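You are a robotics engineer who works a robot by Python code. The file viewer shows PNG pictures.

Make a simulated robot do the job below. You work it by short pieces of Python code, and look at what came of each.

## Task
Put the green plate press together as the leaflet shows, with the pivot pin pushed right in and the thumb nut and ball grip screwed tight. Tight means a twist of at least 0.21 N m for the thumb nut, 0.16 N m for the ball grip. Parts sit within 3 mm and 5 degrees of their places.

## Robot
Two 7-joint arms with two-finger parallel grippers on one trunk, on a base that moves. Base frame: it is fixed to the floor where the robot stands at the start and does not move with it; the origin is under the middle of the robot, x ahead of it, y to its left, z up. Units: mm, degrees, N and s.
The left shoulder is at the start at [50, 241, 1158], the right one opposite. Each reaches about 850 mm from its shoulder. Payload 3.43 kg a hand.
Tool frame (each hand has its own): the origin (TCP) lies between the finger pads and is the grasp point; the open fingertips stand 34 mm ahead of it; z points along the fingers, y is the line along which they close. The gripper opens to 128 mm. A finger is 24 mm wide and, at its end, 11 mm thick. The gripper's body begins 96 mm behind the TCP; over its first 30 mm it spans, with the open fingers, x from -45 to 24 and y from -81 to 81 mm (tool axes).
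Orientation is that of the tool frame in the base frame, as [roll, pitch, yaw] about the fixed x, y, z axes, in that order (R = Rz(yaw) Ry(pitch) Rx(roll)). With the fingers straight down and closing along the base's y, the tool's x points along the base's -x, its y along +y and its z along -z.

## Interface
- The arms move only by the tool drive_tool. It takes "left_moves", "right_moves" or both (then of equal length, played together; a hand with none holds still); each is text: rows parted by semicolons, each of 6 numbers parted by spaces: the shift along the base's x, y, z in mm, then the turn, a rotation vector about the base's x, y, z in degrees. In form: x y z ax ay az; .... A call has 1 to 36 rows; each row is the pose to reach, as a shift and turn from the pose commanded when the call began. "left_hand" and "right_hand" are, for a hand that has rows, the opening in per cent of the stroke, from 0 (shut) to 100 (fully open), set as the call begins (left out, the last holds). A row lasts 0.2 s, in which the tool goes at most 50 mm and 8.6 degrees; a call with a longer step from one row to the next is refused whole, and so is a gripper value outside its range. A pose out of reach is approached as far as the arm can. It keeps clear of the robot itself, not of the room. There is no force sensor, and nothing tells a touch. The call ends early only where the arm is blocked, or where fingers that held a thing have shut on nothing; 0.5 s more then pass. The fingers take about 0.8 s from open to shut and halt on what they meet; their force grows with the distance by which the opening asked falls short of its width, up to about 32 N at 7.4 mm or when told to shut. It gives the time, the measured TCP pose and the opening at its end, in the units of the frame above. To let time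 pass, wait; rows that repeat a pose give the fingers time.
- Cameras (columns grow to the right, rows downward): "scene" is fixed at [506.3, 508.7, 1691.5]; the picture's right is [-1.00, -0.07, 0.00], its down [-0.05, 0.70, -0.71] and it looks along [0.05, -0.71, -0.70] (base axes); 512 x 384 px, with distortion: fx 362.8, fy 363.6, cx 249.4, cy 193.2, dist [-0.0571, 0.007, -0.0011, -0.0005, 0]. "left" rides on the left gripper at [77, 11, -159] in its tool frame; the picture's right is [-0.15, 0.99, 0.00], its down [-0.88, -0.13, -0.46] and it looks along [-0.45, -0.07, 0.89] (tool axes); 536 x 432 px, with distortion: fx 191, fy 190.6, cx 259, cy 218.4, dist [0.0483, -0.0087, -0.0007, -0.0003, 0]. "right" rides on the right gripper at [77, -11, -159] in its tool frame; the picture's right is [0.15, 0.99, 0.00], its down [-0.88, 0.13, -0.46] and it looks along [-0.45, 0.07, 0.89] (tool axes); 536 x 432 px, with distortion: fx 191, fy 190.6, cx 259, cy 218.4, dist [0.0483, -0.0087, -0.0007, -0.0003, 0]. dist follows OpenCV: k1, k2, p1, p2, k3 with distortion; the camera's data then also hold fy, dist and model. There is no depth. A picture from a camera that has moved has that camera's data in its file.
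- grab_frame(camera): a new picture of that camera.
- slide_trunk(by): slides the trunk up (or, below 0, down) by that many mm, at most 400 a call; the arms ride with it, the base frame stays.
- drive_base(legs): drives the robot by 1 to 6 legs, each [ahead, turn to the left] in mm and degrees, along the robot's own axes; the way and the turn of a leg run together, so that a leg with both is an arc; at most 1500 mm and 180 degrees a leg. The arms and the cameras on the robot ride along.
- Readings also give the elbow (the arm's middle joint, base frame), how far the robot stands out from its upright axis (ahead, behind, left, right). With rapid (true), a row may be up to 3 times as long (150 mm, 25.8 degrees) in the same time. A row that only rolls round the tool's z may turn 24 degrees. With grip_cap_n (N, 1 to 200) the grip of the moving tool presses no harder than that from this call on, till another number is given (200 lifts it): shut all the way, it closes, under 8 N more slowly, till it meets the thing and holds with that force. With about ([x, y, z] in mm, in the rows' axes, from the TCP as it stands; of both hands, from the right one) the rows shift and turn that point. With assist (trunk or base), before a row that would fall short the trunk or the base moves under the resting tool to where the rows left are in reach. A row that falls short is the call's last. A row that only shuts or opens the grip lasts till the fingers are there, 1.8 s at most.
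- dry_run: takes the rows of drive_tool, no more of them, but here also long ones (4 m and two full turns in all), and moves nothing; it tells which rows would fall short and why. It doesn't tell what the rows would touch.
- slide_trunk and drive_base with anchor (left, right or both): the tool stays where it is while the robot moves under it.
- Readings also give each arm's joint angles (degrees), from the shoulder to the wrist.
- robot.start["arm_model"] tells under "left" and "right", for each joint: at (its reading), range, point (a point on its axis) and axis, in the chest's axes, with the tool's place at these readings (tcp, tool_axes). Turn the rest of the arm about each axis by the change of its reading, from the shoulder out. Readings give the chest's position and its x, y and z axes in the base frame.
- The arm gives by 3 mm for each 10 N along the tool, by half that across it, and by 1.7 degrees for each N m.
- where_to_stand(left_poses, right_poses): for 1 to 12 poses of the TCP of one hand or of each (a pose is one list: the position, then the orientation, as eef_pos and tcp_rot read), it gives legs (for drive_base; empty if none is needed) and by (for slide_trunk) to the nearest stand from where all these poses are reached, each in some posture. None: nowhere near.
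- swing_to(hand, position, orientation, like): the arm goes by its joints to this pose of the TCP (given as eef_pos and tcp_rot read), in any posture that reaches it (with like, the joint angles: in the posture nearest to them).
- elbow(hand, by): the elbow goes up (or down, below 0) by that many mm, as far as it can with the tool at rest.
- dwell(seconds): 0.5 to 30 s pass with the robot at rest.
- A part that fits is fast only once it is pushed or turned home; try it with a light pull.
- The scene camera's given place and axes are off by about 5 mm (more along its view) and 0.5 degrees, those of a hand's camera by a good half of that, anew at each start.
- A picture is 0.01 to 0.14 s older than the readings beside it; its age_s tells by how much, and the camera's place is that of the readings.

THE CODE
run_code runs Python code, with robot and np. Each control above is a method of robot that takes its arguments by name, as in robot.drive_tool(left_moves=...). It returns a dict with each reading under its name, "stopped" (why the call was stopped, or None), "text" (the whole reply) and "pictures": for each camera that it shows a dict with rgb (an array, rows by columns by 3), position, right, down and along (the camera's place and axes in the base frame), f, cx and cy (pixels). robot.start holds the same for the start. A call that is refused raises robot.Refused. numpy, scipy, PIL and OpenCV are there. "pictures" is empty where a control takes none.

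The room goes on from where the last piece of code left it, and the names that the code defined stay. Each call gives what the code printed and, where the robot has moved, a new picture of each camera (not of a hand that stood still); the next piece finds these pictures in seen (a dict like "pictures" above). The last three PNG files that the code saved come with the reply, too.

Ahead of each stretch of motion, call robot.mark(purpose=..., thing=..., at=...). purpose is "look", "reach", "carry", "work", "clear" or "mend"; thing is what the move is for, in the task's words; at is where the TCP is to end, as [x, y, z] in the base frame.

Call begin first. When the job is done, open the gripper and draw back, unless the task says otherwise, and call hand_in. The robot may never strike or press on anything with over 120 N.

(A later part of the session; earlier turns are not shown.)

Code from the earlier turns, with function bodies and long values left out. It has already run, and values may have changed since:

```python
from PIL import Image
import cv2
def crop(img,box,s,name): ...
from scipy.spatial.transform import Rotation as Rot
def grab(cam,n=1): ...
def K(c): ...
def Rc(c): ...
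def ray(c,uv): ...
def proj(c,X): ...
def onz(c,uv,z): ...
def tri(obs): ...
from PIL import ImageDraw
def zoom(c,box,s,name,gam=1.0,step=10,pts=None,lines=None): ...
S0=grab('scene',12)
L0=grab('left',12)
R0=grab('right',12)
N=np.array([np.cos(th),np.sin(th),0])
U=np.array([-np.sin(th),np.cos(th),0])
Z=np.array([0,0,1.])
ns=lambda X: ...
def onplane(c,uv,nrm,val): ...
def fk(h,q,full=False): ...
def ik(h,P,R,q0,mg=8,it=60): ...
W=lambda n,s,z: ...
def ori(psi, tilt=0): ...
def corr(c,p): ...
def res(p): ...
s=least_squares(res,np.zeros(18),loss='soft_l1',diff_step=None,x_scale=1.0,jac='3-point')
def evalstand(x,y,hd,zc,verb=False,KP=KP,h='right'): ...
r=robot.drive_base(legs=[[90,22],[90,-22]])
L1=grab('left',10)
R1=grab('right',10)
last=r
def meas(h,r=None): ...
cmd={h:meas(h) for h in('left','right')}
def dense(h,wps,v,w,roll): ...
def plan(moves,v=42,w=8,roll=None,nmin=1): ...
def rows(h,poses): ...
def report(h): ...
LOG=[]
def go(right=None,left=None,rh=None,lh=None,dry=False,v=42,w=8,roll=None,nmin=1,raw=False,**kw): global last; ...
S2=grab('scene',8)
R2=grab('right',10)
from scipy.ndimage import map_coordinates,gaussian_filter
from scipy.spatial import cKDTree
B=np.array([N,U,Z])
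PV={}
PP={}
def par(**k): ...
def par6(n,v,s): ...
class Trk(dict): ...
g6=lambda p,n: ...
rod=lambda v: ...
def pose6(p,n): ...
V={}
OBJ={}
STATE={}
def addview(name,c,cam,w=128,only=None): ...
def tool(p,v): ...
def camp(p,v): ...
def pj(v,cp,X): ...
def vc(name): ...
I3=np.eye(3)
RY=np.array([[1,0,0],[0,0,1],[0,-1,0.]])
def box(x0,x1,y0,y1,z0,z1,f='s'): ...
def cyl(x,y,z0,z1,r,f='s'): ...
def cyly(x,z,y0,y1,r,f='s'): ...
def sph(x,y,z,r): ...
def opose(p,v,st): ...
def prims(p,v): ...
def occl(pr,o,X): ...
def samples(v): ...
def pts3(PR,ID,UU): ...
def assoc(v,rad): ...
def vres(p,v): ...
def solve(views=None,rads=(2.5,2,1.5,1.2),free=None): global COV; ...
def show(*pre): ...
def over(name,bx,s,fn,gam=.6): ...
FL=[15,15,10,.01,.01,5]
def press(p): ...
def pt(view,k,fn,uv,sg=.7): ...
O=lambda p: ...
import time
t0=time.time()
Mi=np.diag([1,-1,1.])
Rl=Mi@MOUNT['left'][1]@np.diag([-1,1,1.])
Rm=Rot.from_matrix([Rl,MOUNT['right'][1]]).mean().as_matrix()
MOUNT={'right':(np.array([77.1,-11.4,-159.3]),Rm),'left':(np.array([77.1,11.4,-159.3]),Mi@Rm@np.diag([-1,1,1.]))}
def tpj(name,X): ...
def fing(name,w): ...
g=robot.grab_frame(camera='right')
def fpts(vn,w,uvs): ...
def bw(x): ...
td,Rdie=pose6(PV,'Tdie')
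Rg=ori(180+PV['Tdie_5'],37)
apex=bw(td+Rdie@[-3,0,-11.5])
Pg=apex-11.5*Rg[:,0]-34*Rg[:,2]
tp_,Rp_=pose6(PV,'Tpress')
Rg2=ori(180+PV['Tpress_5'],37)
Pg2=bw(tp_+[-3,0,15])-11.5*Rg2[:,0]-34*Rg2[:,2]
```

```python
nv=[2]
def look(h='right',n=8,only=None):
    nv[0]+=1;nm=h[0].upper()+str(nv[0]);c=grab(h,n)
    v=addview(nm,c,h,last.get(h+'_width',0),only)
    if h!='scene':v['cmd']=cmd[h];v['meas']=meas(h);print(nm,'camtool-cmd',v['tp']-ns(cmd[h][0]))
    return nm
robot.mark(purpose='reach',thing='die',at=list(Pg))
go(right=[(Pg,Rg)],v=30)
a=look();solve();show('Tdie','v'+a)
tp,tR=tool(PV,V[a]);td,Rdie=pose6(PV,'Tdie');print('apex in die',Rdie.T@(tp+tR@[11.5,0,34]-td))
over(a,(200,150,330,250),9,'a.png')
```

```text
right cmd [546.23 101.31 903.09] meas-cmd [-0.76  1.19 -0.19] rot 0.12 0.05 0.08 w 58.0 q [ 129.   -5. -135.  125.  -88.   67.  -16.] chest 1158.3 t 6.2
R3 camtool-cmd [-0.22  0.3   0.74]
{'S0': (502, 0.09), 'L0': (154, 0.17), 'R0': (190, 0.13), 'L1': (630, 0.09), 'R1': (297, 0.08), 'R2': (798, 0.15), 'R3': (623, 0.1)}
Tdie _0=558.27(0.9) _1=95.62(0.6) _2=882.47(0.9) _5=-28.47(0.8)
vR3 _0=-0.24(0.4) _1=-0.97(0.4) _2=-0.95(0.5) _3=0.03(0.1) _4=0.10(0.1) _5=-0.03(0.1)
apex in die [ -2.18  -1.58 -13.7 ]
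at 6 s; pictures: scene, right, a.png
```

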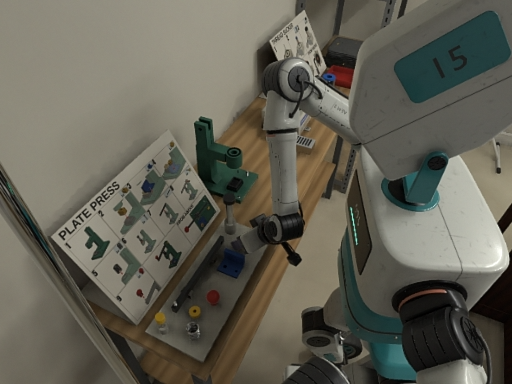

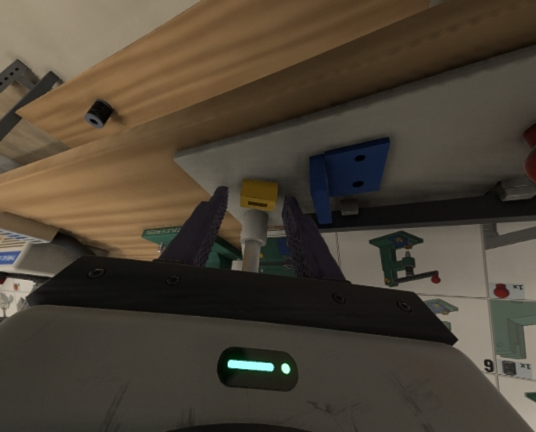

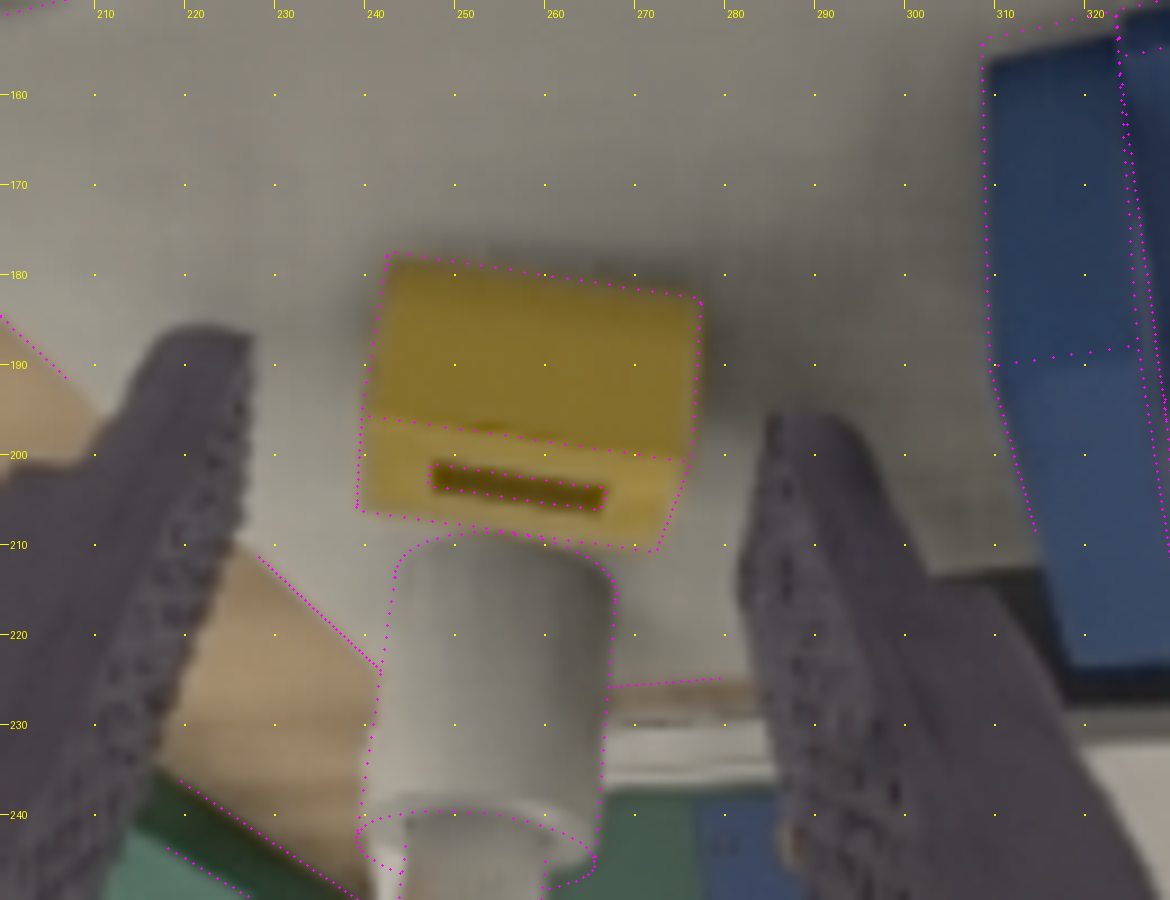

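```python
zoom(R2,(400,90,536,200),9,'a.png',.55)
zoom(V['R3']['c'],(295,120,536,250),5.5,'b.png',.5)
for k,ob in dict(ball=[('S0',(212.4,296)),('L0',(253.7,242)),('R0',(313,245.5)),('L1',(232.7,191.8))],nut=[('S0',(194,310.5)),('L0',(266.6,249)),('R0',(319.2,254)),('L1',(248.2,202))],pin=[('S0',(159.3,316.3)),('R0',(330,278)),('L1',(267,228.3))],stud=[('S0',(174.6,302)),('L0',(266.7,263)),('L1',(248.6,218.5))],spring=[('S0',(192.3,327.3)),('L1',(266,200))],hole=[('S0',(221,242)),('R2',(299,196.3))]).items():
    print(k,*tri([(vc(n),uv) for n,uv in ob]))
```

```text
ball [548.84 290.65 886.28] [array([0.3, 0.2]), array([ 0.1, -0.1]), array([-0. ,  0.1]), array([-0.2,  0.3])]
nut [572.48 339.82 876.4 ] [array([0.4, 0.2]), array([ 0.1, -0.1]), array([-0.1,  0.1]), array([-0. ,  0.3])]
pin [617.59 406.45 924.13] [array([0.4, 0.5]), array([-0.2,  0.5]), array([-0.1, -0.3])]
stud [617.39 350.51 894.27] [array([0.8, 1.1]), array([-0.2,  0.4]), array([-0.4,  0.6])]
spring [546.23 385.8  898.21] [array([0.4, 0.3]), array([-0.1,  0.4])]
hole [612.58 133.15 883.84] [array([ 0., -0.]), array([ 0.1, -0.1])]
at 6 s; pictures: a.png, b.png
```

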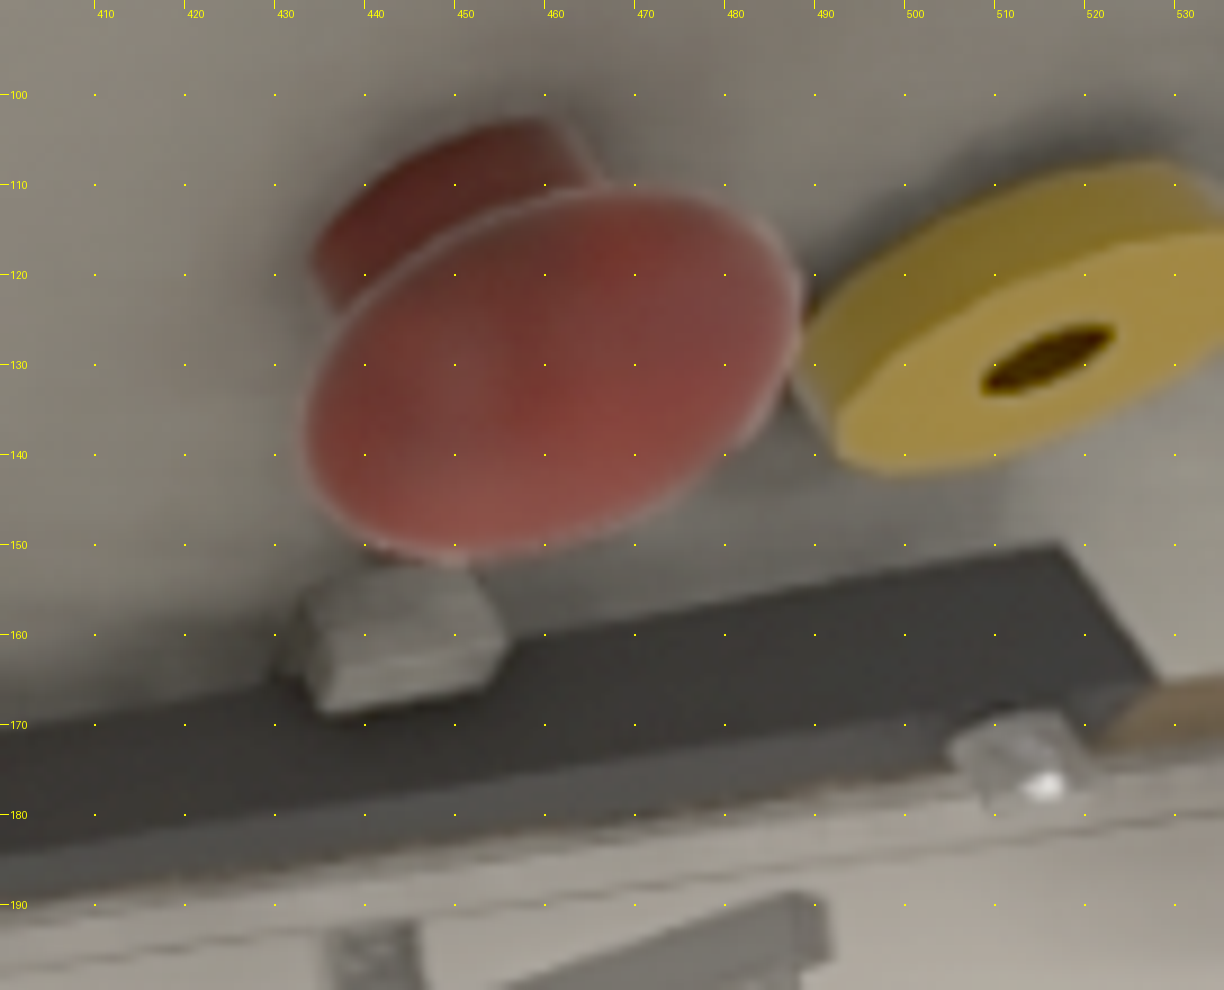

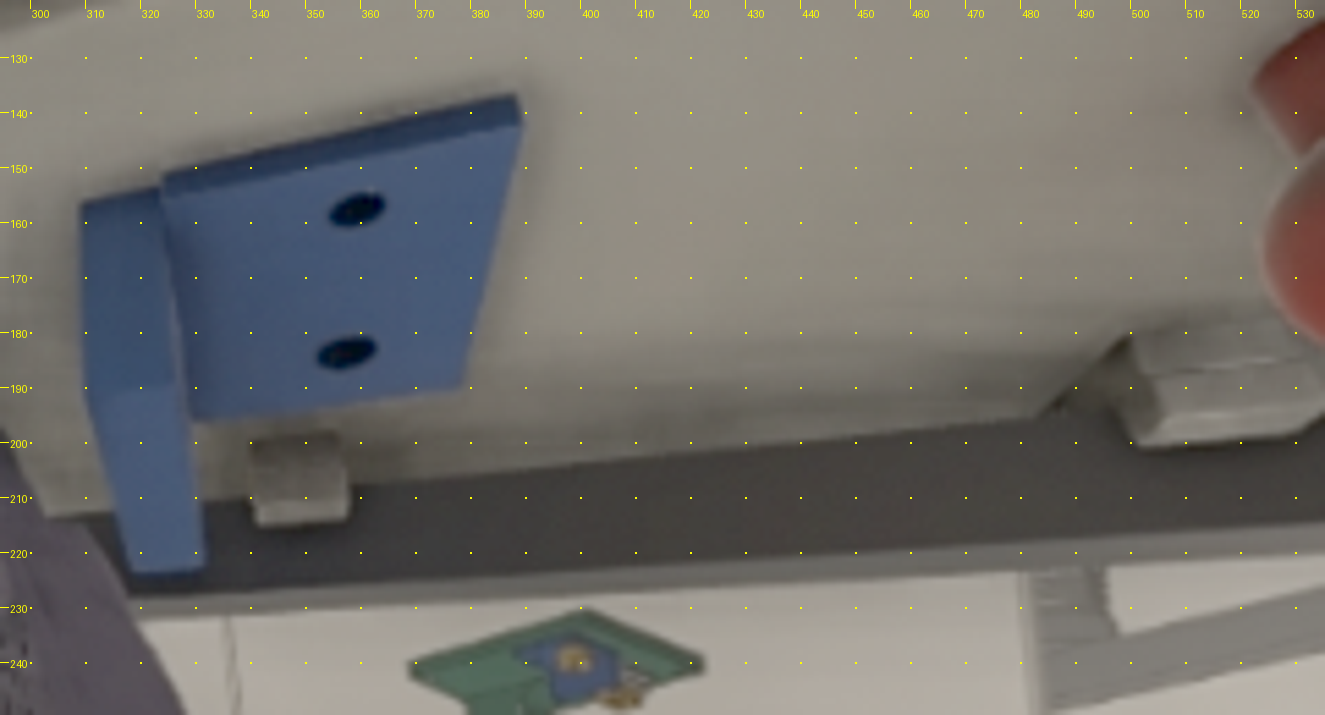

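```python
par(f_z0=(2,2),f_l2=(30,2))
OBJ['fence']=lambda p:[box(-p['f_l2'],p['f_l2'],-p['f_t'],0,p['f_z0'],p['f_h']),box(-p['f_l'],p['f_l'],-p['f_w'],-p['f_t'],0,p['f_b']),cyl(p['f_x1'],p['f_y1'],p['f_b'],p['f_b'],p['f_r1'],'h'),cyl(p['f_x2'],p['f_y2'],p['f_b'],p['f_b'],p['f_r2'],'h')]
UP=[15,15,10,.01,.01,.01]
par6('Tball',[548.8,290.6,886.5,0,0,0],UP);par(b_R=(17,2),b_r=(10,2),b_h=(27,3))
OBJ['ball']=lambda p:[sph(0,0,0,p['b_R']),cyl(0,0,-p['b_h'],0,p['b_r'])]
par6('Tnut',[572.5,339.8,876.5,0,0,0],UP);par(n_R=(15,2),n_h=(12,3),n_r=(3.5,1))
OBJ['nut']=lambda p:[cyl(0,0,-p['n_h'],0,p['n_R']),cyl(0,0,0,0,p['n_r'],'h')]
par6('Tlever',[617.5,133,882,0,0,-90],FL);par(l_x0=(-226,8),l_x1=(12,4),l_w=(5,2),l_z0=(-9,3),l_z1=(9,3),l_hr=(4.5,1),l_sx=(-217,5),l_sr=(4,1),l_sh=(8,3))
OBJ['lever']=lambda p:[box(p['l_x0'],p['l_x1'],-p['l_w'],p['l_w'],p['l_z0'],p['l_z1']),cyl(p['l_sx'],0,p['l_z1'],p['l_z1']+p['l_sh'],p['l_sr'])]
par6('Tpin',[617.6,406.4,924.5,0,0,0],[15,15,10,.5,.5,.01]);par(i_R=(12,2),i_h=(16,4),i_r=(4,1),i_L=(62,3))
OBJ['pin']=lambda p:[cyl(0,0,-p['i_h'],0,p['i_R']),cyl(0,0,-p['i_L'],-p['i_h'],p['i_r'])]
for k in('ball','nut','lever','pin'):
    STATE[k]=('T'+k,)
    for v in V.values():v['state'][k]=STATE[k]
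pt('R2','lever',lambda p:(p['l_x0'],-p['l_w'],p['l_z0']),(517.2,149.5));pt('R2','lever',lambda p:(p['l_x0'],-p['l_w'],p['l_z1']),(528.3,165));pt('R2','lever',lambda p:(p['l_x1'],-p['l_w'],p['l_z0']),(288.8,190.6))
pt('R2','nut',O,(516,129.5))
PP['l_z1']=(9,.01)
solve(rads=(3,2.5,2.5,2,1.5,1.2,1.2));show('scene','right','g_','T','d_','f_','b_','n_','l_','i_','vR2','vR3')
tp,tR=tool(PV,V[a]);td,Rdie=pose6(PV,'Tdie');print('apex in die',Rdie.T@(tp+tR@[11.5,0,34]-td))
over('R2',(280,90,536,220),5.5,'a.png');over('L1',(150,160,290,250),8,'b.png')
```

```text
{'S0': (596, 0.09), 'L0': (216, 0.19), 'R0': (238, 0.08), 'L1': (697, 0.09), 'R1': (325, 0.07), 'R2': (1059, 0.17), 'R3': (866, 0.15)}
scene _0=3.85(2.7) _1=0.38(2.6) _2=-5.97(2.4) _3=0.25(0.1) _4=-0.42(0.1) _5=0.45(0.1)
right _0=3.67(0.4) _1=-0.82(0.5) _2=4.38(1.1) _3=0.13(0.1) _4=-0.05(0.1) _5=0.20(0.1)
g_ x=11.14(0.2) y=1.07(0.3) z=33.96(0.7)
T mat_0=499.60(0.8) mat_1=31.12(0.6) mat_2=859.97(0.8) mat_5=0.43(0.1) die_0=558.08(0.9) die_1=95.58(0.5) die_2=882.58(0.9) die_5=-28.61(0.8) fence_0=557.71(0.8) fence_1=151.86(0.5) fence_2=860.48(0.9) fence_5=180.57(0.2) ram_0=620.34(0.9) ram_1=66.33(0.6) ram_2=998.03(1.2) ram_3=-0.26(0.3) ram_4=-0.20(0.4) hold_0=619.99(1.0) hold_1=66.25(0.7) hold_2=860.31(1.0) press_0=691.43(1.1) press_1=-98.48(1.1) press_2=868.17(0.9) press_5=0.56(0.3) ball_0=548.37(1.0) ball_1=291.10(0.8) ball_2=885.83(0.9) nut_0=572.30(1.1) nut_1=340.20(0.8) nut_2=876.21(0.9) lever_0=618.17(0.9) lever_1=131.15(3.0) lever_2=881.88(0.9) lever_5=-89.69(0.2) pin_0=616.49(2.0) pin_1=406.84(1.4) pin_2=929.46(3.2) pin_3=-0.04(0.5) pin_4=0.07(0.5)
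d_ w=10.47(0.2) l=17.87(0.1) h=21.79(0.3) sw=2.50(1.0) sl=10.00(2.0)
f_ l=30.05(0.2) t=11.68(0.2) h=35.96(0.4) w=54.67(0.2) b=5.49(0.2) x1=-14.04(0.3) y1=-36.73(0.2) r1=4.47(0.1) x2=20.06(0.2) y2=-36.72(0.2) r2=3.39(0.1) z0=1.53(0.5) l2=29.17(0.4)
b_ R=16.17(0.1) r=9.89(0.1) h=26.25(0.3)
n_ R=13.95(0.2) h=11.04(0.3) r=4.03(0.1)
l_ x0=-229.87(3.0) x1=13.77(2.9) w=6.51(0.2) z0=-5.82(0.2) hr=4.50(1.0) sx=-218.05(3.0) sr=3.92(0.5) sh=6.14(0.6)
i_ R=11.08(0.5) h=15.53(3.0) r=4.34(0.7) L=61.98(3.0)
vR2 _0=0.56(0.4) _1=0.83(0.4) _2=0.92(0.4) _3=-0.17(0.1) _4=-0.05(0.1) _5=-0.03(0.1)
vR3 _0=-0.42(0.4) _1=-1.06(0.4) _2=-0.82(0.4) _3=0.07(0.1) _4=0.05(0.1) _5=-0.00(0.1)
apex in die [ -2.15  -1.58 -13.68]
at 6 s; pictures: a.png, b.png
```

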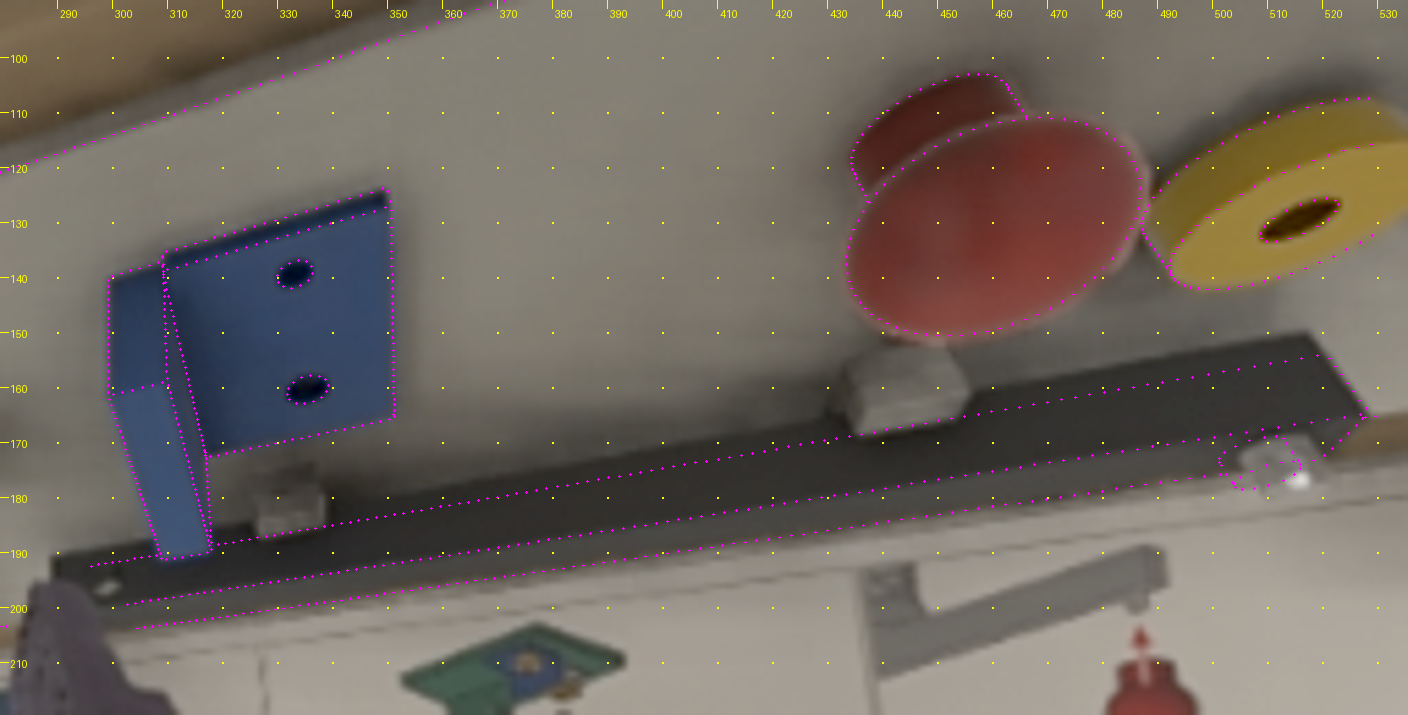

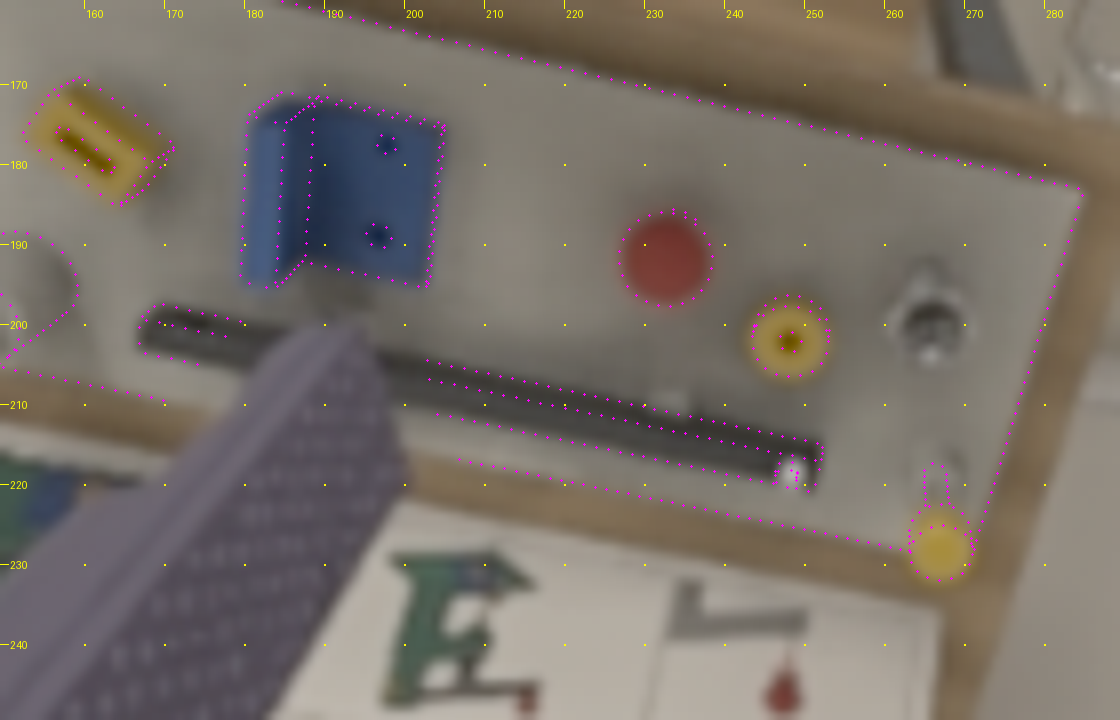

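```python
PV['l_z0']=-11.5;PV['l_w']=5.5;PV['l_sx']=-221
robot.mark(purpose='reach',thing='die',at=list(Pg))
P1=cmd['right'][0]+bw(Rdie@[-.5,1.5,2.0])
go(right=[(P1,Rg)],rh=0,nmin=1)
print(last['right_width'])
if last['right_width']>38: go(right=[(P1,Rg)],rh=0)
def trunk(by,**k):
    global last
    z0=last['chest position'][2];last=robot.slide_trunk(by=by,**k)
    if last['stopped']:print(last['text'])
    for h in cmd:
        if k.get('anchor') not in(h,'both'):cmd[h]=(cmd[h][0]+[0,0,by],cmd[h][1])
        report(h)
robot.mark(purpose='carry',thing='die',at=list(Pg2))
trunk(62)
print(last['trunk travel left (down, up)'])
def hold(k,h,pose=None,sg=(1,1,1,1.5,1.5,1.5)):
    t,R=pose6(PV,STATE[k][0]);p,Rt=pose;p=ns(p);Rt=B@Rt;Rl=Rt.T@R;nm='H%s%d'%(k,nv[0])
    par6(nm,list(R.T@(t-p))+[0,0,0],sg);STATE[k]=(nm,h,Rl)
hold('die','right',(P1,Rg))
def objpose(k,h='right',pose=None):
    st=STATE[k];t,R=pose6(PV,st[0])
    if len(st)==1:return t,R
    p,Rt=pose or cmd[h];return ns(p)+B@Rt@st[2]@t,B@Rt@st[2]@R
def tcp_for(k,pos,Rt):
    st=STATE[k];t,R=pose6(PV,st[0]);return(bw(pos)-Rt@st[2]@t,Rt)
path=[tcp_for('die',[560,30,945],ori(165,20)),tcp_for('die',[595,-50,930],ori(176,24)),tcp_for('die',[648,-99,915],ori(180.5,37))]
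_=go(right=path,dry=True)
```

```text
right cmd [546.51 102.87 905.09] meas-cmd [-1.    0.08  0.71] rot 0.02 0.21 0.16 w 35.3 q [ 129.   -5. -135.  125.  -88.   68.  -16.] chest 1158.3 t 7.0
35.3
left cmd [ 261.85  533.89 1122.  ] meas-cmd [ 0.81 -0.97 -0.7 ] rot 0.00 0.00 -0.00 w 127.8 q [ 128.   90.  -96.  132.  113. -114.   47.] chest 1220.2 t 8.3
right cmd [546.51 102.87 967.09] meas-cmd [-0.52 -0.05 -0.99] rot 0.14 0.26 0.12 w 35.3 q [ 129.   -5. -135.  125.  -88.   67.  -16.] chest 1220.2 t 8.3
[-391.0, 10.0]
7 rows right hand would fall short: row 6, 7 (row 6: joint 4 at its end (1 is at the shoulder); short by 37.0 mm and 7.0 degrees; another posture of the arm reaches the last pose; with assist the robot looks for a place from which the rows are in reach)
at 8 s; pictures: scene, right, left
```

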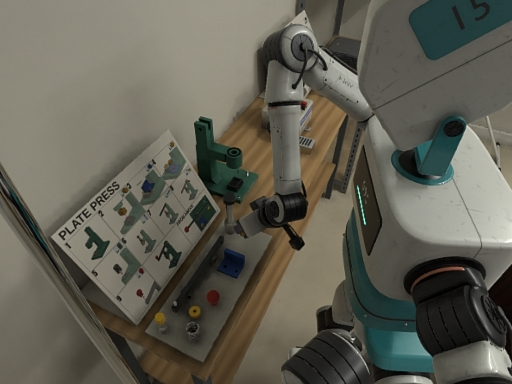

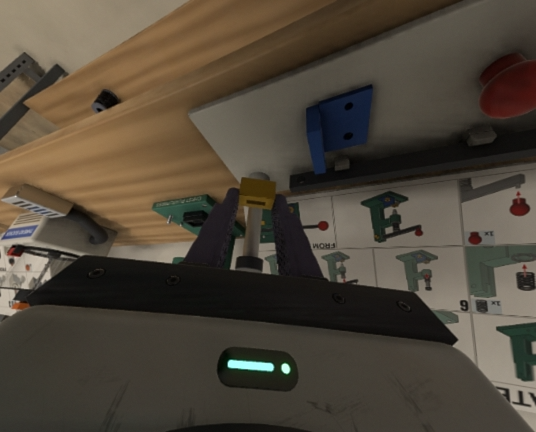

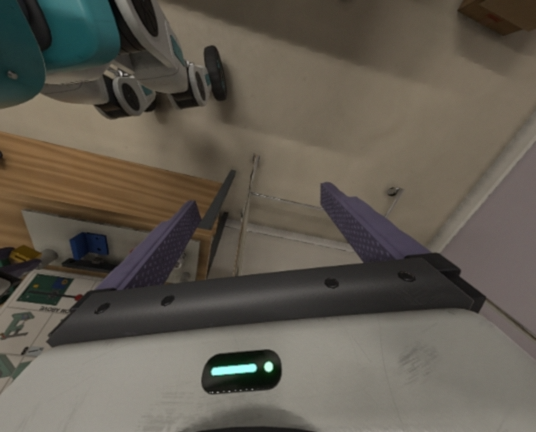

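```python
def sim(pl,h='right',verb=True):
    C=np.array(last['chest position']);A=np.array(last['chest axes']);q=np.array(last[h+'_joint angles']);o=[]
    for P,R in pl[h]:
        q,e=ik(h,A@(P-C),A@R,q,mg=0);pts=fk(h,q,True)[2];o.append((q,e))
        if verb:print(q.round(),round(e,3),'elbow',ns(A.T@pts[3]+C).round(),'d',round(np.linalg.norm(pts[5]-pts[1])))
    return o
sim(_)
for path in[[tcp_for('die',[565,25,935],ori(165,15)),tcp_for('die',[625,-50,918],ori(176,22)),tcp_for('die',[655,-99,912],ori(180.5,t))] for t in(28,33,37)]:
    _=go(right=path+[tcp_for('die',[691,-99,910],ori(180.5,37)),tcp_for('die',[691,-99,895],ori(180.5,37))],dry=True,v=25,w=6)
sim(_);
```

```text
[ 132.    4. -137.  131.  -93.   62.  -22.] 0.0 elbow [ 512.  -28. 1415.] d 289
[ 134.   13. -141.  136.  -96.   57.  -30.] 0.0 elbow [ 520.  -83. 1422.] d 266
[ 137.   23. -147.  139.  -99.   52.  -42.] 0.001 elbow [ 520. -139. 1422.] d 251
[ 133.   40. -147.  143. -111.   62.  -50.] 0.0 elbow [ 533. -218. 1374.] d 234
[ 130.   57. -147.  144. -120.   69.  -65.] 0.008 elbow [ 515. -295. 1320.] d 227
[ 125.   70. -147.  144. -134.   72.  -75.] 0.016 elbow [ 487. -342. 1272.] d 227
[ 120.   83. -147.  144. -150.   71.  -83.] 0.001 elbow [ 445. -378. 1230.] d 228
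13 rows every row is in reach
13 rows every row is in reach
13 rows every row is in reach
[ 131.    2. -137.  129.  -91.   63.  -21.] 0.0 elbow [ 512.  -17. 1411.] d 299
[ 132.    9. -139.  132.  -94.   59.  -27.] 0.0 elbow [ 521.  -58. 1415.] d 283
[ 134.   17. -143.  135.  -96.   55.  -35.] 0.0 elbow [ 527. -100. 1415.] d 273
[ 135.   25. -147.  136.  -95.   51.  -46.] 0.0 elbow [ 527. -144. 1412.] d 268
[ 134.   34. -147.  136.  -99.   55.  -53.] 0.0 elbow [ 534. -189. 1389.] d 265
[ 131.   42. -147.  137. -106.   59.  -58.] 0.0 elbow [ 535. -227. 1365.] d 261
[ 129.   50. -147.  137. -112.   63.  -65.] 0.0 elbow [ 529. -263. 1339.] d 259
[ 128.   58. -147.  137. -117.   65.  -72.] 0.0 elbow [ 516. -297. 1314.] d 260
[ 126.   66. -147.  139. -127.   68.  -76.] 0.0 elbow [ 499. -326. 1286.] d 251
[ 123.   74. -147.  141. -139.   70.  -79.] 0.0 elbow [ 476. -353. 1257.] d 240
[ 119.   82. -147.  142. -150.   70.  -83.] 0.0 elbow [ 450. -375. 1233.] d 237
[ 120.   79. -146.  137. -147.   66.  -84.] 0.0 elbow [ 459. -368. 1240.] d 260
[ 117.   77. -147.  134. -149.   63.  -81.] 0.0 elbow [ 471. -359. 1243.] d 275
at 8 s; pictures: scene
```

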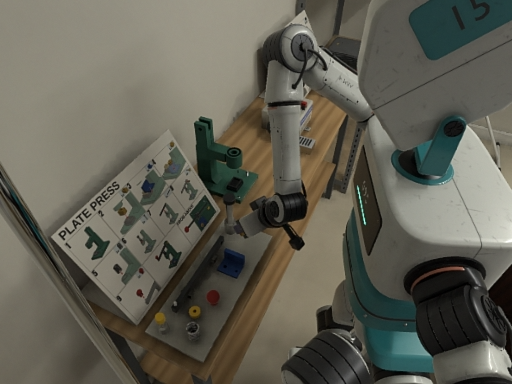

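```python
a=look()
robot.mark(purpose='carry',thing='die',at=list(Pg2))
go(right=[tcp_for('die',[565,25,935],ori(165,15)),tcp_for('die',[613,-35,921],ori(174,21))],v=28,w=7)
a=look()
EP=[0]
def recmd(start=0,wc=.8):
    vs=[v for v in V.values() if 'cmd' in v and v['cam']=='right' and not v.get('contact') and v.setdefault('ep',EP[0])==EP[0]]
    for v in vs:v.setdefault('tp0',v['tp']);v.setdefault('tR0',v['tR'])
    dp=[(v['tp0']+ns(v['meas'][0]))/2-ns(v['cmd'][0]) for v in vs]
    dr=[(Rot.from_matrix((B@v['cmd'][1]).T@v['tR0']).as_rotvec(degrees=True)+Rot.from_matrix(v['cmd'][1].T@v['meas'][1]).as_rotvec(degrees=True))/2 for v in vs]
    global OFF
    OFF=(np.mean(dp,0),np.mean(dr,0))
    for v,p,r_ in zip(vs,dp,dr):v['tp']=ns(v['cmd'][0])+wc*OFF[0]+(1-wc)*p;v['tR']=B@v['cmd'][1]@rod(wc*OFF[1]+(1-wc)*r_)
V['R2']['cmd']=LOG[0][1];V['R2']['meas']=LOG[0][2]
recmd();print(OFF)
solve(rads=(2.5,2,1.5,1.2,1.2));show('right','Tpress','p_','Hdie','d_','vR2','vR3','vR4','vR5')
over(a,(130,130,330,270),7,'a.png');over('R4',(140,170,290,260),8,'b.png')
```

```text
R4 camtool-cmd [ 0.7  -0.24 -0.61]
right cmd [606.22 -33.4  946.4 ] meas-cmd [-1.39 -0.42 -1.6 ] rot -0.32 -0.37 -0.21 w 35.3 q [ 117.   61. -134.  138. -118.   73.  -72.] chest 1219.8 t 10.2
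R5 camtool-cmd [ 0.6  -0.59 -0.98]
(array([-0.42, -0.33, -0.89]), array([ 0.07, -0.06, -0.01]))
{'L0': (210, 0.24), 'R0': (279, 0.16), 'L1': (763, 0.16), 'R1': (330, 0.07), 'R2': (1131, 0.18), 'R3': (923, 0.08), 'R4': (1056, 0.17), 'R5': (1111, 0.17)}
right _0=3.71(0.3) _1=-0.61(0.4) _2=4.14(0.9) _3=0.09(0.1) _4=-0.02(0.1) _5=0.14(0.1)
Tpress _0=691.90(0.9) _1=-99.05(0.8) _2=868.26(0.8) _5=0.41(0.2)
p_ x0=-46.53(0.8) x1=131.64(1.4) y0=-87.24(0.7) y1=50.94(0.7) t=15.49(0.3) px=17.00(3.0) py=24.23(0.9) ph=13.87(3.2) ix=11.93(1.5) iy=19.00(2.0) gr=24.28(0.4) g0=96.26(0.9) g1=142.02(0.9) b=8.73(0.7) r1=15.28(0.4) r2=20.00(2.0) c0=76.09(0.7) c1=126.28(0.8) cw=18.97(0.4) k0=81.21(0.6) k1=119.51(0.7) kw=19.83(0.3) ki=6.21(0.2) kh=223.56(0.8) hx=100.62(0.8) hz=206.82(0.9) hr=4.59(0.3) sx=-17.75(1.3) sy=-60.54(1.1) sh=28.32(1.3) sr=3.44(0.2) dx=20.19(4.4) dy=-62.81(4.4) dh=9.85(3.9) dr=2.91(0.9) aw=19.33(0.3) a0=108.00(1.0) a1=139.95(0.8)
Hdie 3_0=14.02(0.7) 3_1=-0.03(0.2) 3_2=-22.09(0.5) 3_3=-0.32(0.8) 3_4=-0.24(0.7) 3_5=0.27(1.2)
d_ w=10.43(0.2) l=17.87(0.1) h=21.86(0.3) sw=3.35(0.1) sl=10.00(2.0)
vR2 _0=-0.12(0.3) _1=0.39(0.3) _2=0.74(0.3) _3=-0.22(0.1) _4=-0.08(0.1) _5=-0.02(0.1)
vR3 _0=0.10(0.3) _1=-0.57(0.3) _2=0.37(0.3) _3=0.04(0.1) _4=0.09(0.1) _5=0.05(0.1)
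vR4 _0=-0.43(0.3) _1=0.07(0.3) _2=-0.36(0.3) _3=0.10(0.1) _4=0.07(0.1) _5=0.06(0.1)
vR5 _0=0.40(0.4) _1=-0.34(0.4) _2=-0.61(0.4) _3=0.02(0.1) _4=-0.03(0.1) _5=-0.19(0.1)
at 10 s; pictures: scene, right, a.png, b.png
```

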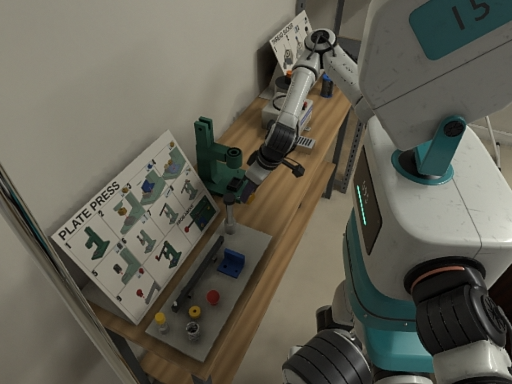

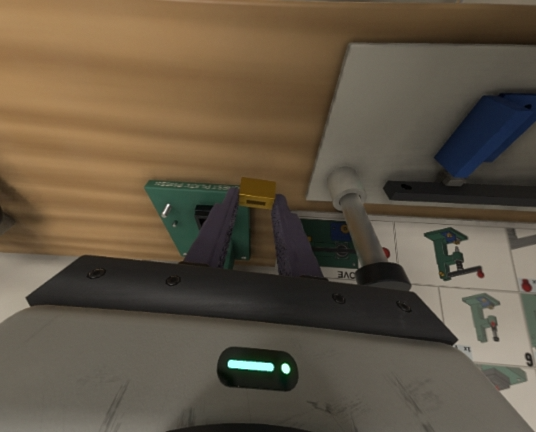

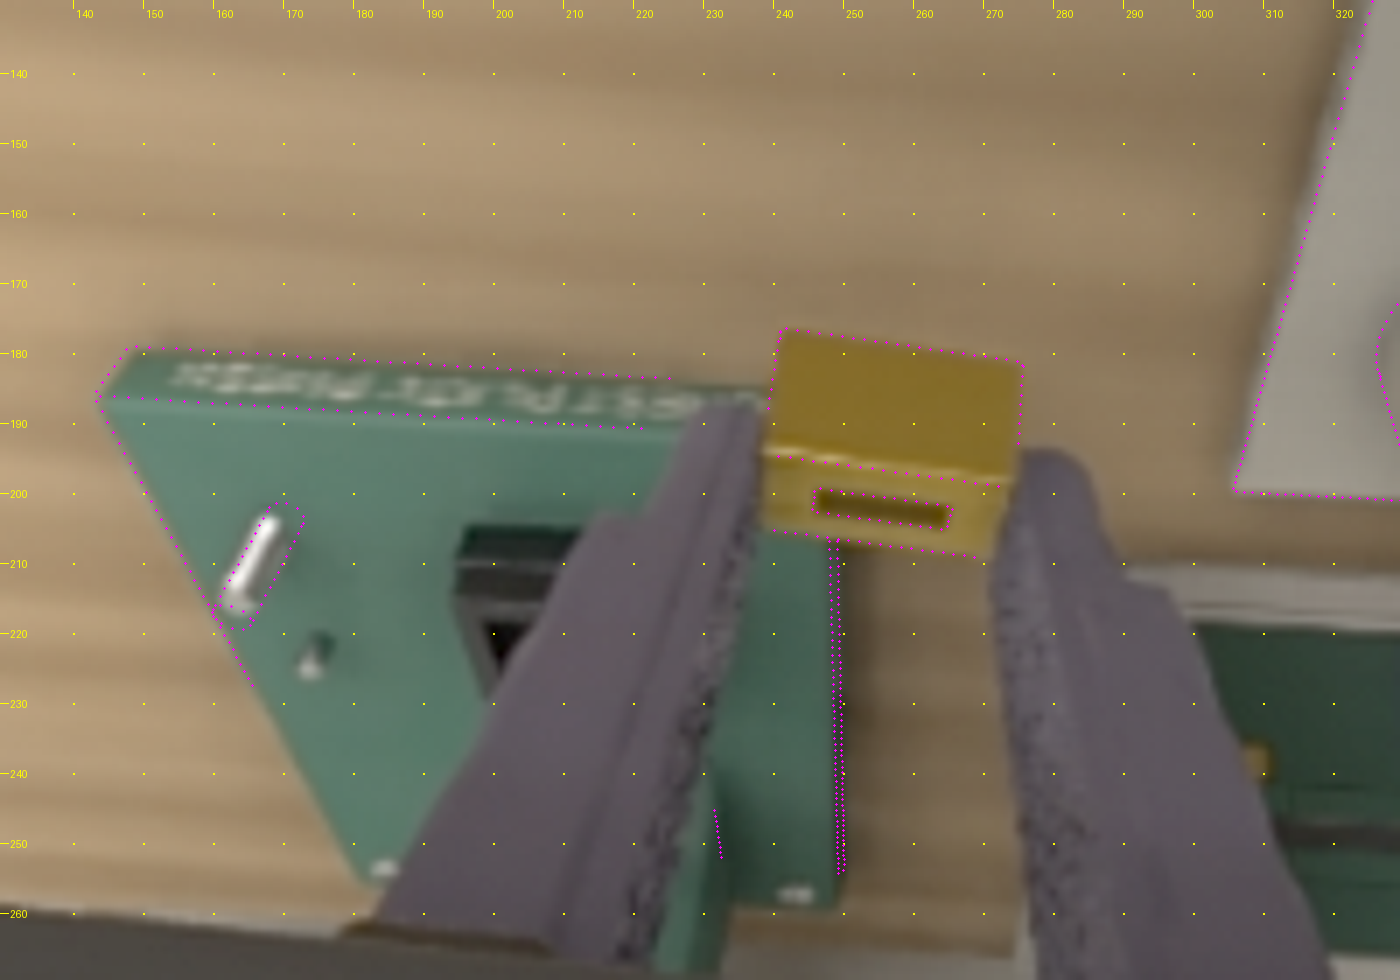

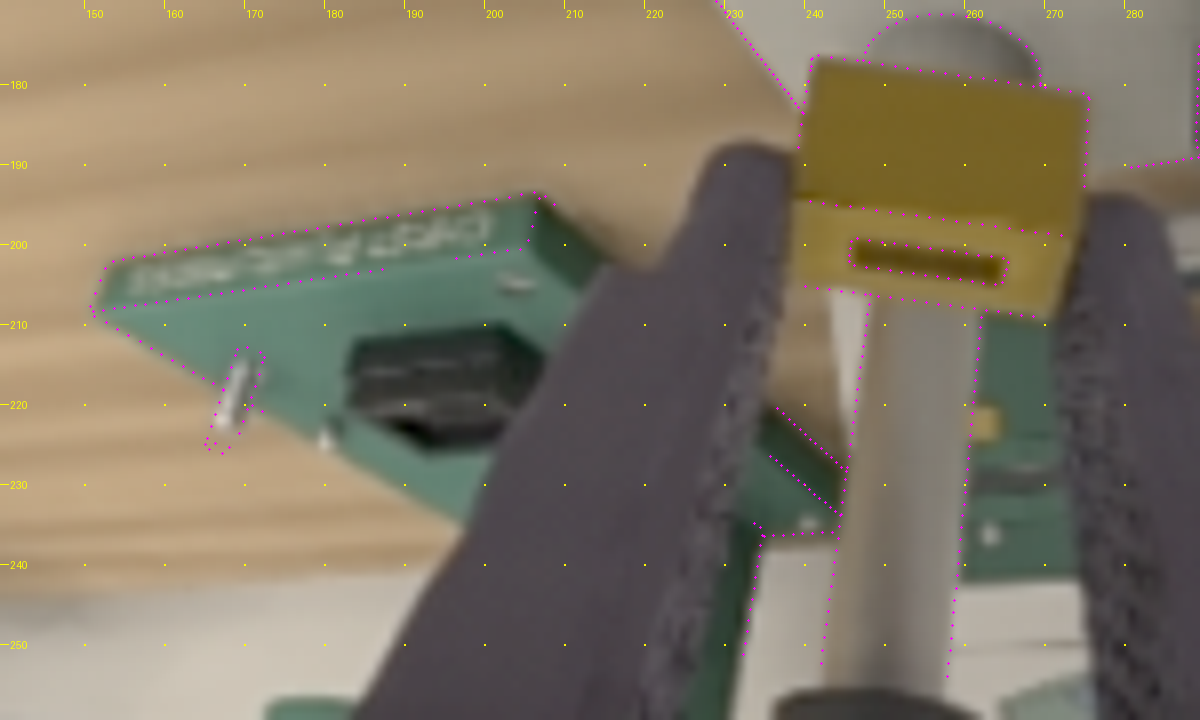

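```python
import inspect
FM=[(13,13.5,35.5),(13,19,2),(14,21,-35)]
def samples(v):
    cp=camp(PV,v);o=cp[0];PR=prims(PV,v);ID=[];UU=[];TT=[];E=[];e=0
    for i,(ty,c,R,hf,f,k) in enumerate(PR):
        if f=='o' or (v['only'] and k not in v['only']):continue
        sc=v['c']['f']/max(((c-o)@cp[1])[2],40)/1.5;a=((o-c)@R)/np.maximum(abs(hf),1e-6);L=[]
        lin=lambda l:(np.arange(max(2,int(l*sc)))+.5)/max(2,int(l*sc))
        if ty=='box':
            for ax in range(3):
                if f=='h' and ax==2:continue
                for s1 in(-1,1):
                    for s2 in(-1,1):
                        t=lin(2*abs(hf[ax]))*2-1;u=np.zeros((len(t),3));u[:,ax]=t;u[:,(ax+1)%3]=s1;u[:,(ax+2)%3]=s2
                        if f in 'ht' and ax!=2 and u[0,2]<0:continue
                        L.append((u,np.tile(I3[ax],(len(t),1))))
        elif ty=='cyl':
            t=lin(6.28*abs(hf[0]))*2*np.pi
            for z in((1,) if f in 'ht' else(-1,1)):L.append((np.c_[np.cos(t),np.sin(t),z+0*t],np.c_[-np.sin(t),np.cos(t),0*t]))
            dd=np.hypot(*a[:2])
            if f!='h' and dd>1:
                for sg in(-1,1):
                    an=np.arctan2(a[1],a[0])+sg*np.arccos(1/dd);t=lin(2*abs(hf[2]))*2-1;L.append((np.c_[np.cos(an)+0*t,np.sin(an)+0*t,t],np.tile(I3[2],(len(t),1))))
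        else:
            dd=np.linalg.norm(a);w=a/dd;e1=np.cross(w,[.3,.5,.8]);e1/=np.linalg.norm(e1);e2=np.cross(w,e1);t=lin(6.28*hf[0])[:,None]*2*np.pi
            L.append((w/dd+np.sqrt(1-1/dd**2)*(np.cos(t)*e1+np.sin(t)*e2),-np.sin(t)*e1+np.cos(t)*e2))
        for u,t in L:ID+=[i]*len(u);UU.append(u);TT.append(t@R.T);E+=[e]*len(u);e+=1
    ID=np.array(ID);UU=np.vstack(UU);TT=np.vstack(TT);E=np.array(E);X=pts3(PR,ID,UU);uv=pj(v,cp,X);H,Wd=v['img'].shape[:2]
    ok=(((X-o)@cp[1])[:,2]>20)&(uv[:,0]>5)&(uv[:,0]<Wd-6)&(uv[:,1]>5)&(uv[:,1]<H-6)
    ID,UU,TT,E,X,uv=[x[ok] for x in(ID,UU,TT,E,X,uv)];ok=np.ones(len(X),bool)
    OC=[x for x in PR if x[4]!='h']
    if v['cam']!='scene':
        tp,tR=tool(PV,v);w=v['w']/2
        for b in[box(-60,28,-85,85,-200,-93)]+[box(-hx,hx,*sorted([sg*(w-1),sg*(w+t)]),-100,z) for sg in(-1,1) for hx,t,z in FM]:OC.append((b[0],tp+tR@b[1],tR,b[3]))
    for x in OC:ok&=~occl(x,o,X)
    for (x0,y0,x1,y1) in v.get('mask',[]):ok&=~((uv[:,0]>x0)&(uv[:,0]<x1)&(uv[:,1]>y0)&(uv[:,1]<y1))
    ID,UU,TT,E,X,uv=[x[ok] for x in(ID,UU,TT,E,X,uv)]
    t=pj(v,cp,X+.1*TT)-uv;t/=np.linalg.norm(t,axis=1,keepdims=True)+1e-12
    return ID,UU,E,uv,np.c_[-t[:,1],t[:,0]]
PV['p_ph']=16;PV['p_sx']=-14;PV['p_sy']=-62;PV['p_sh']=24;PV['p_sr']=4;PV['p_ix']=11;PV['p_iy']=18.5
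PP['p_ph']=(16,3)
for v in V.values():v['pts']=[x for x in v['pts'] if x[0]=='fing']
solve(rads=(2.5,2,1.5,1.2,1.2,1.2));show('right','left','Tpress','p_','Hdie','vR0','vL0','vR2','vR3','vR4','vR5')
over(a,(130,170,260,270),9,'a.png');over('R4',(140,180,240,250),10,'b.png');over('R0',(155,200,225,265),12,'c.png')
```

```text
{'L0': (252, 0.19), 'R0': (281, 0.17), 'L1': (784, 0.13), 'R1': (333, 0.08), 'R2': (1146, 0.17), 'R3': (1018, 0.08), 'R4': (1097, 0.17), 'R5': (1150, 0.17)}
right _0=3.65(0.3) _1=-0.60(0.4) _2=4.10(0.9) _3=0.09(0.1) _4=-0.04(0.1) _5=0.14(0.1)
left _0=-0.53(1.1) _1=-0.37(1.3) _2=3.43(1.5) _3=0.01(0.1) _4=-0.26(0.1) _5=0.29(0.1)
Tpress _0=691.20(0.7) _1=-98.35(0.6) _2=868.56(0.7) _5=0.34(0.2)
p_ x0=-46.24(0.5) x1=132.55(1.1) y0=-87.61(0.4) y1=50.51(0.4) t=15.75(0.2) px=18.40(0.5) py=23.83(0.4) ph=17.62(0.9) ix=12.00(2.0) iy=19.00(2.0) gr=24.21(0.3) g0=96.56(0.7) g1=141.67(0.7) b=9.02(0.4) r1=14.00(2.0) r2=20.00(2.0) c0=76.18(0.6) c1=126.34(0.8) cw=19.00(0.4) k0=81.15(0.6) k1=119.59(0.7) kw=19.79(0.3) ki=6.22(0.2) kh=223.71(0.6) hx=100.56(0.8) hz=206.95(0.8) hr=4.59(0.3) sx=-17.62(1.4) sy=-60.94(1.1) sh=24.93(1.4) sr=3.41(0.2) dx=20.64(2.9) dy=-62.94(3.7) dh=10.18(2.8) dr=2.95(1.0) aw=19.31(0.3) a0=108.34(0.8) a1=140.25(0.6)
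Hdie 3_0=14.02(0.7) 3_1=-0.00(0.2) 3_2=-22.08(0.5) 3_3=-0.45(0.8) 3_4=-0.24(0.7) 3_5=0.14(1.1)
vR0 _0=0.02(0.5) _1=0.17(0.5) _2=-0.02(0.6) _3=0.02(0.1) _4=0.01(0.1) _5=-0.00(0.1)
vL0 _0=0.09(0.5) _1=-0.22(0.5) _2=-0.18(0.6) _3=-0.01(0.1) _4=0.02(0.1) _5=-0.01(0.1)
vR2 _0=-0.16(0.3) _1=0.41(0.3) _2=0.79(0.3) _3=-0.24(0.1) _4=-0.10(0.1) _5=0.00(0.1)
vR3 _0=0.12(0.3) _1=-0.53(0.3) _2=0.40(0.3) _3=0.02(0.1) _4=0.08(0.1) _5=0.06(0.1)
vR4 _0=-0.40(0.3) _1=0.04(0.3) _2=-0.39(0.3) _3=0.12(0.1) _4=0.08(0.1) _5=0.06(0.1)
vR5 _0=0.35(0.4) _1=-0.31(0.4) _2=-0.65(0.4) _3=0.02(0.1) _4=-0.01(0.1) _5=-0.23(0.1)
at 10 s; pictures: a.png, b.png, c.png
```

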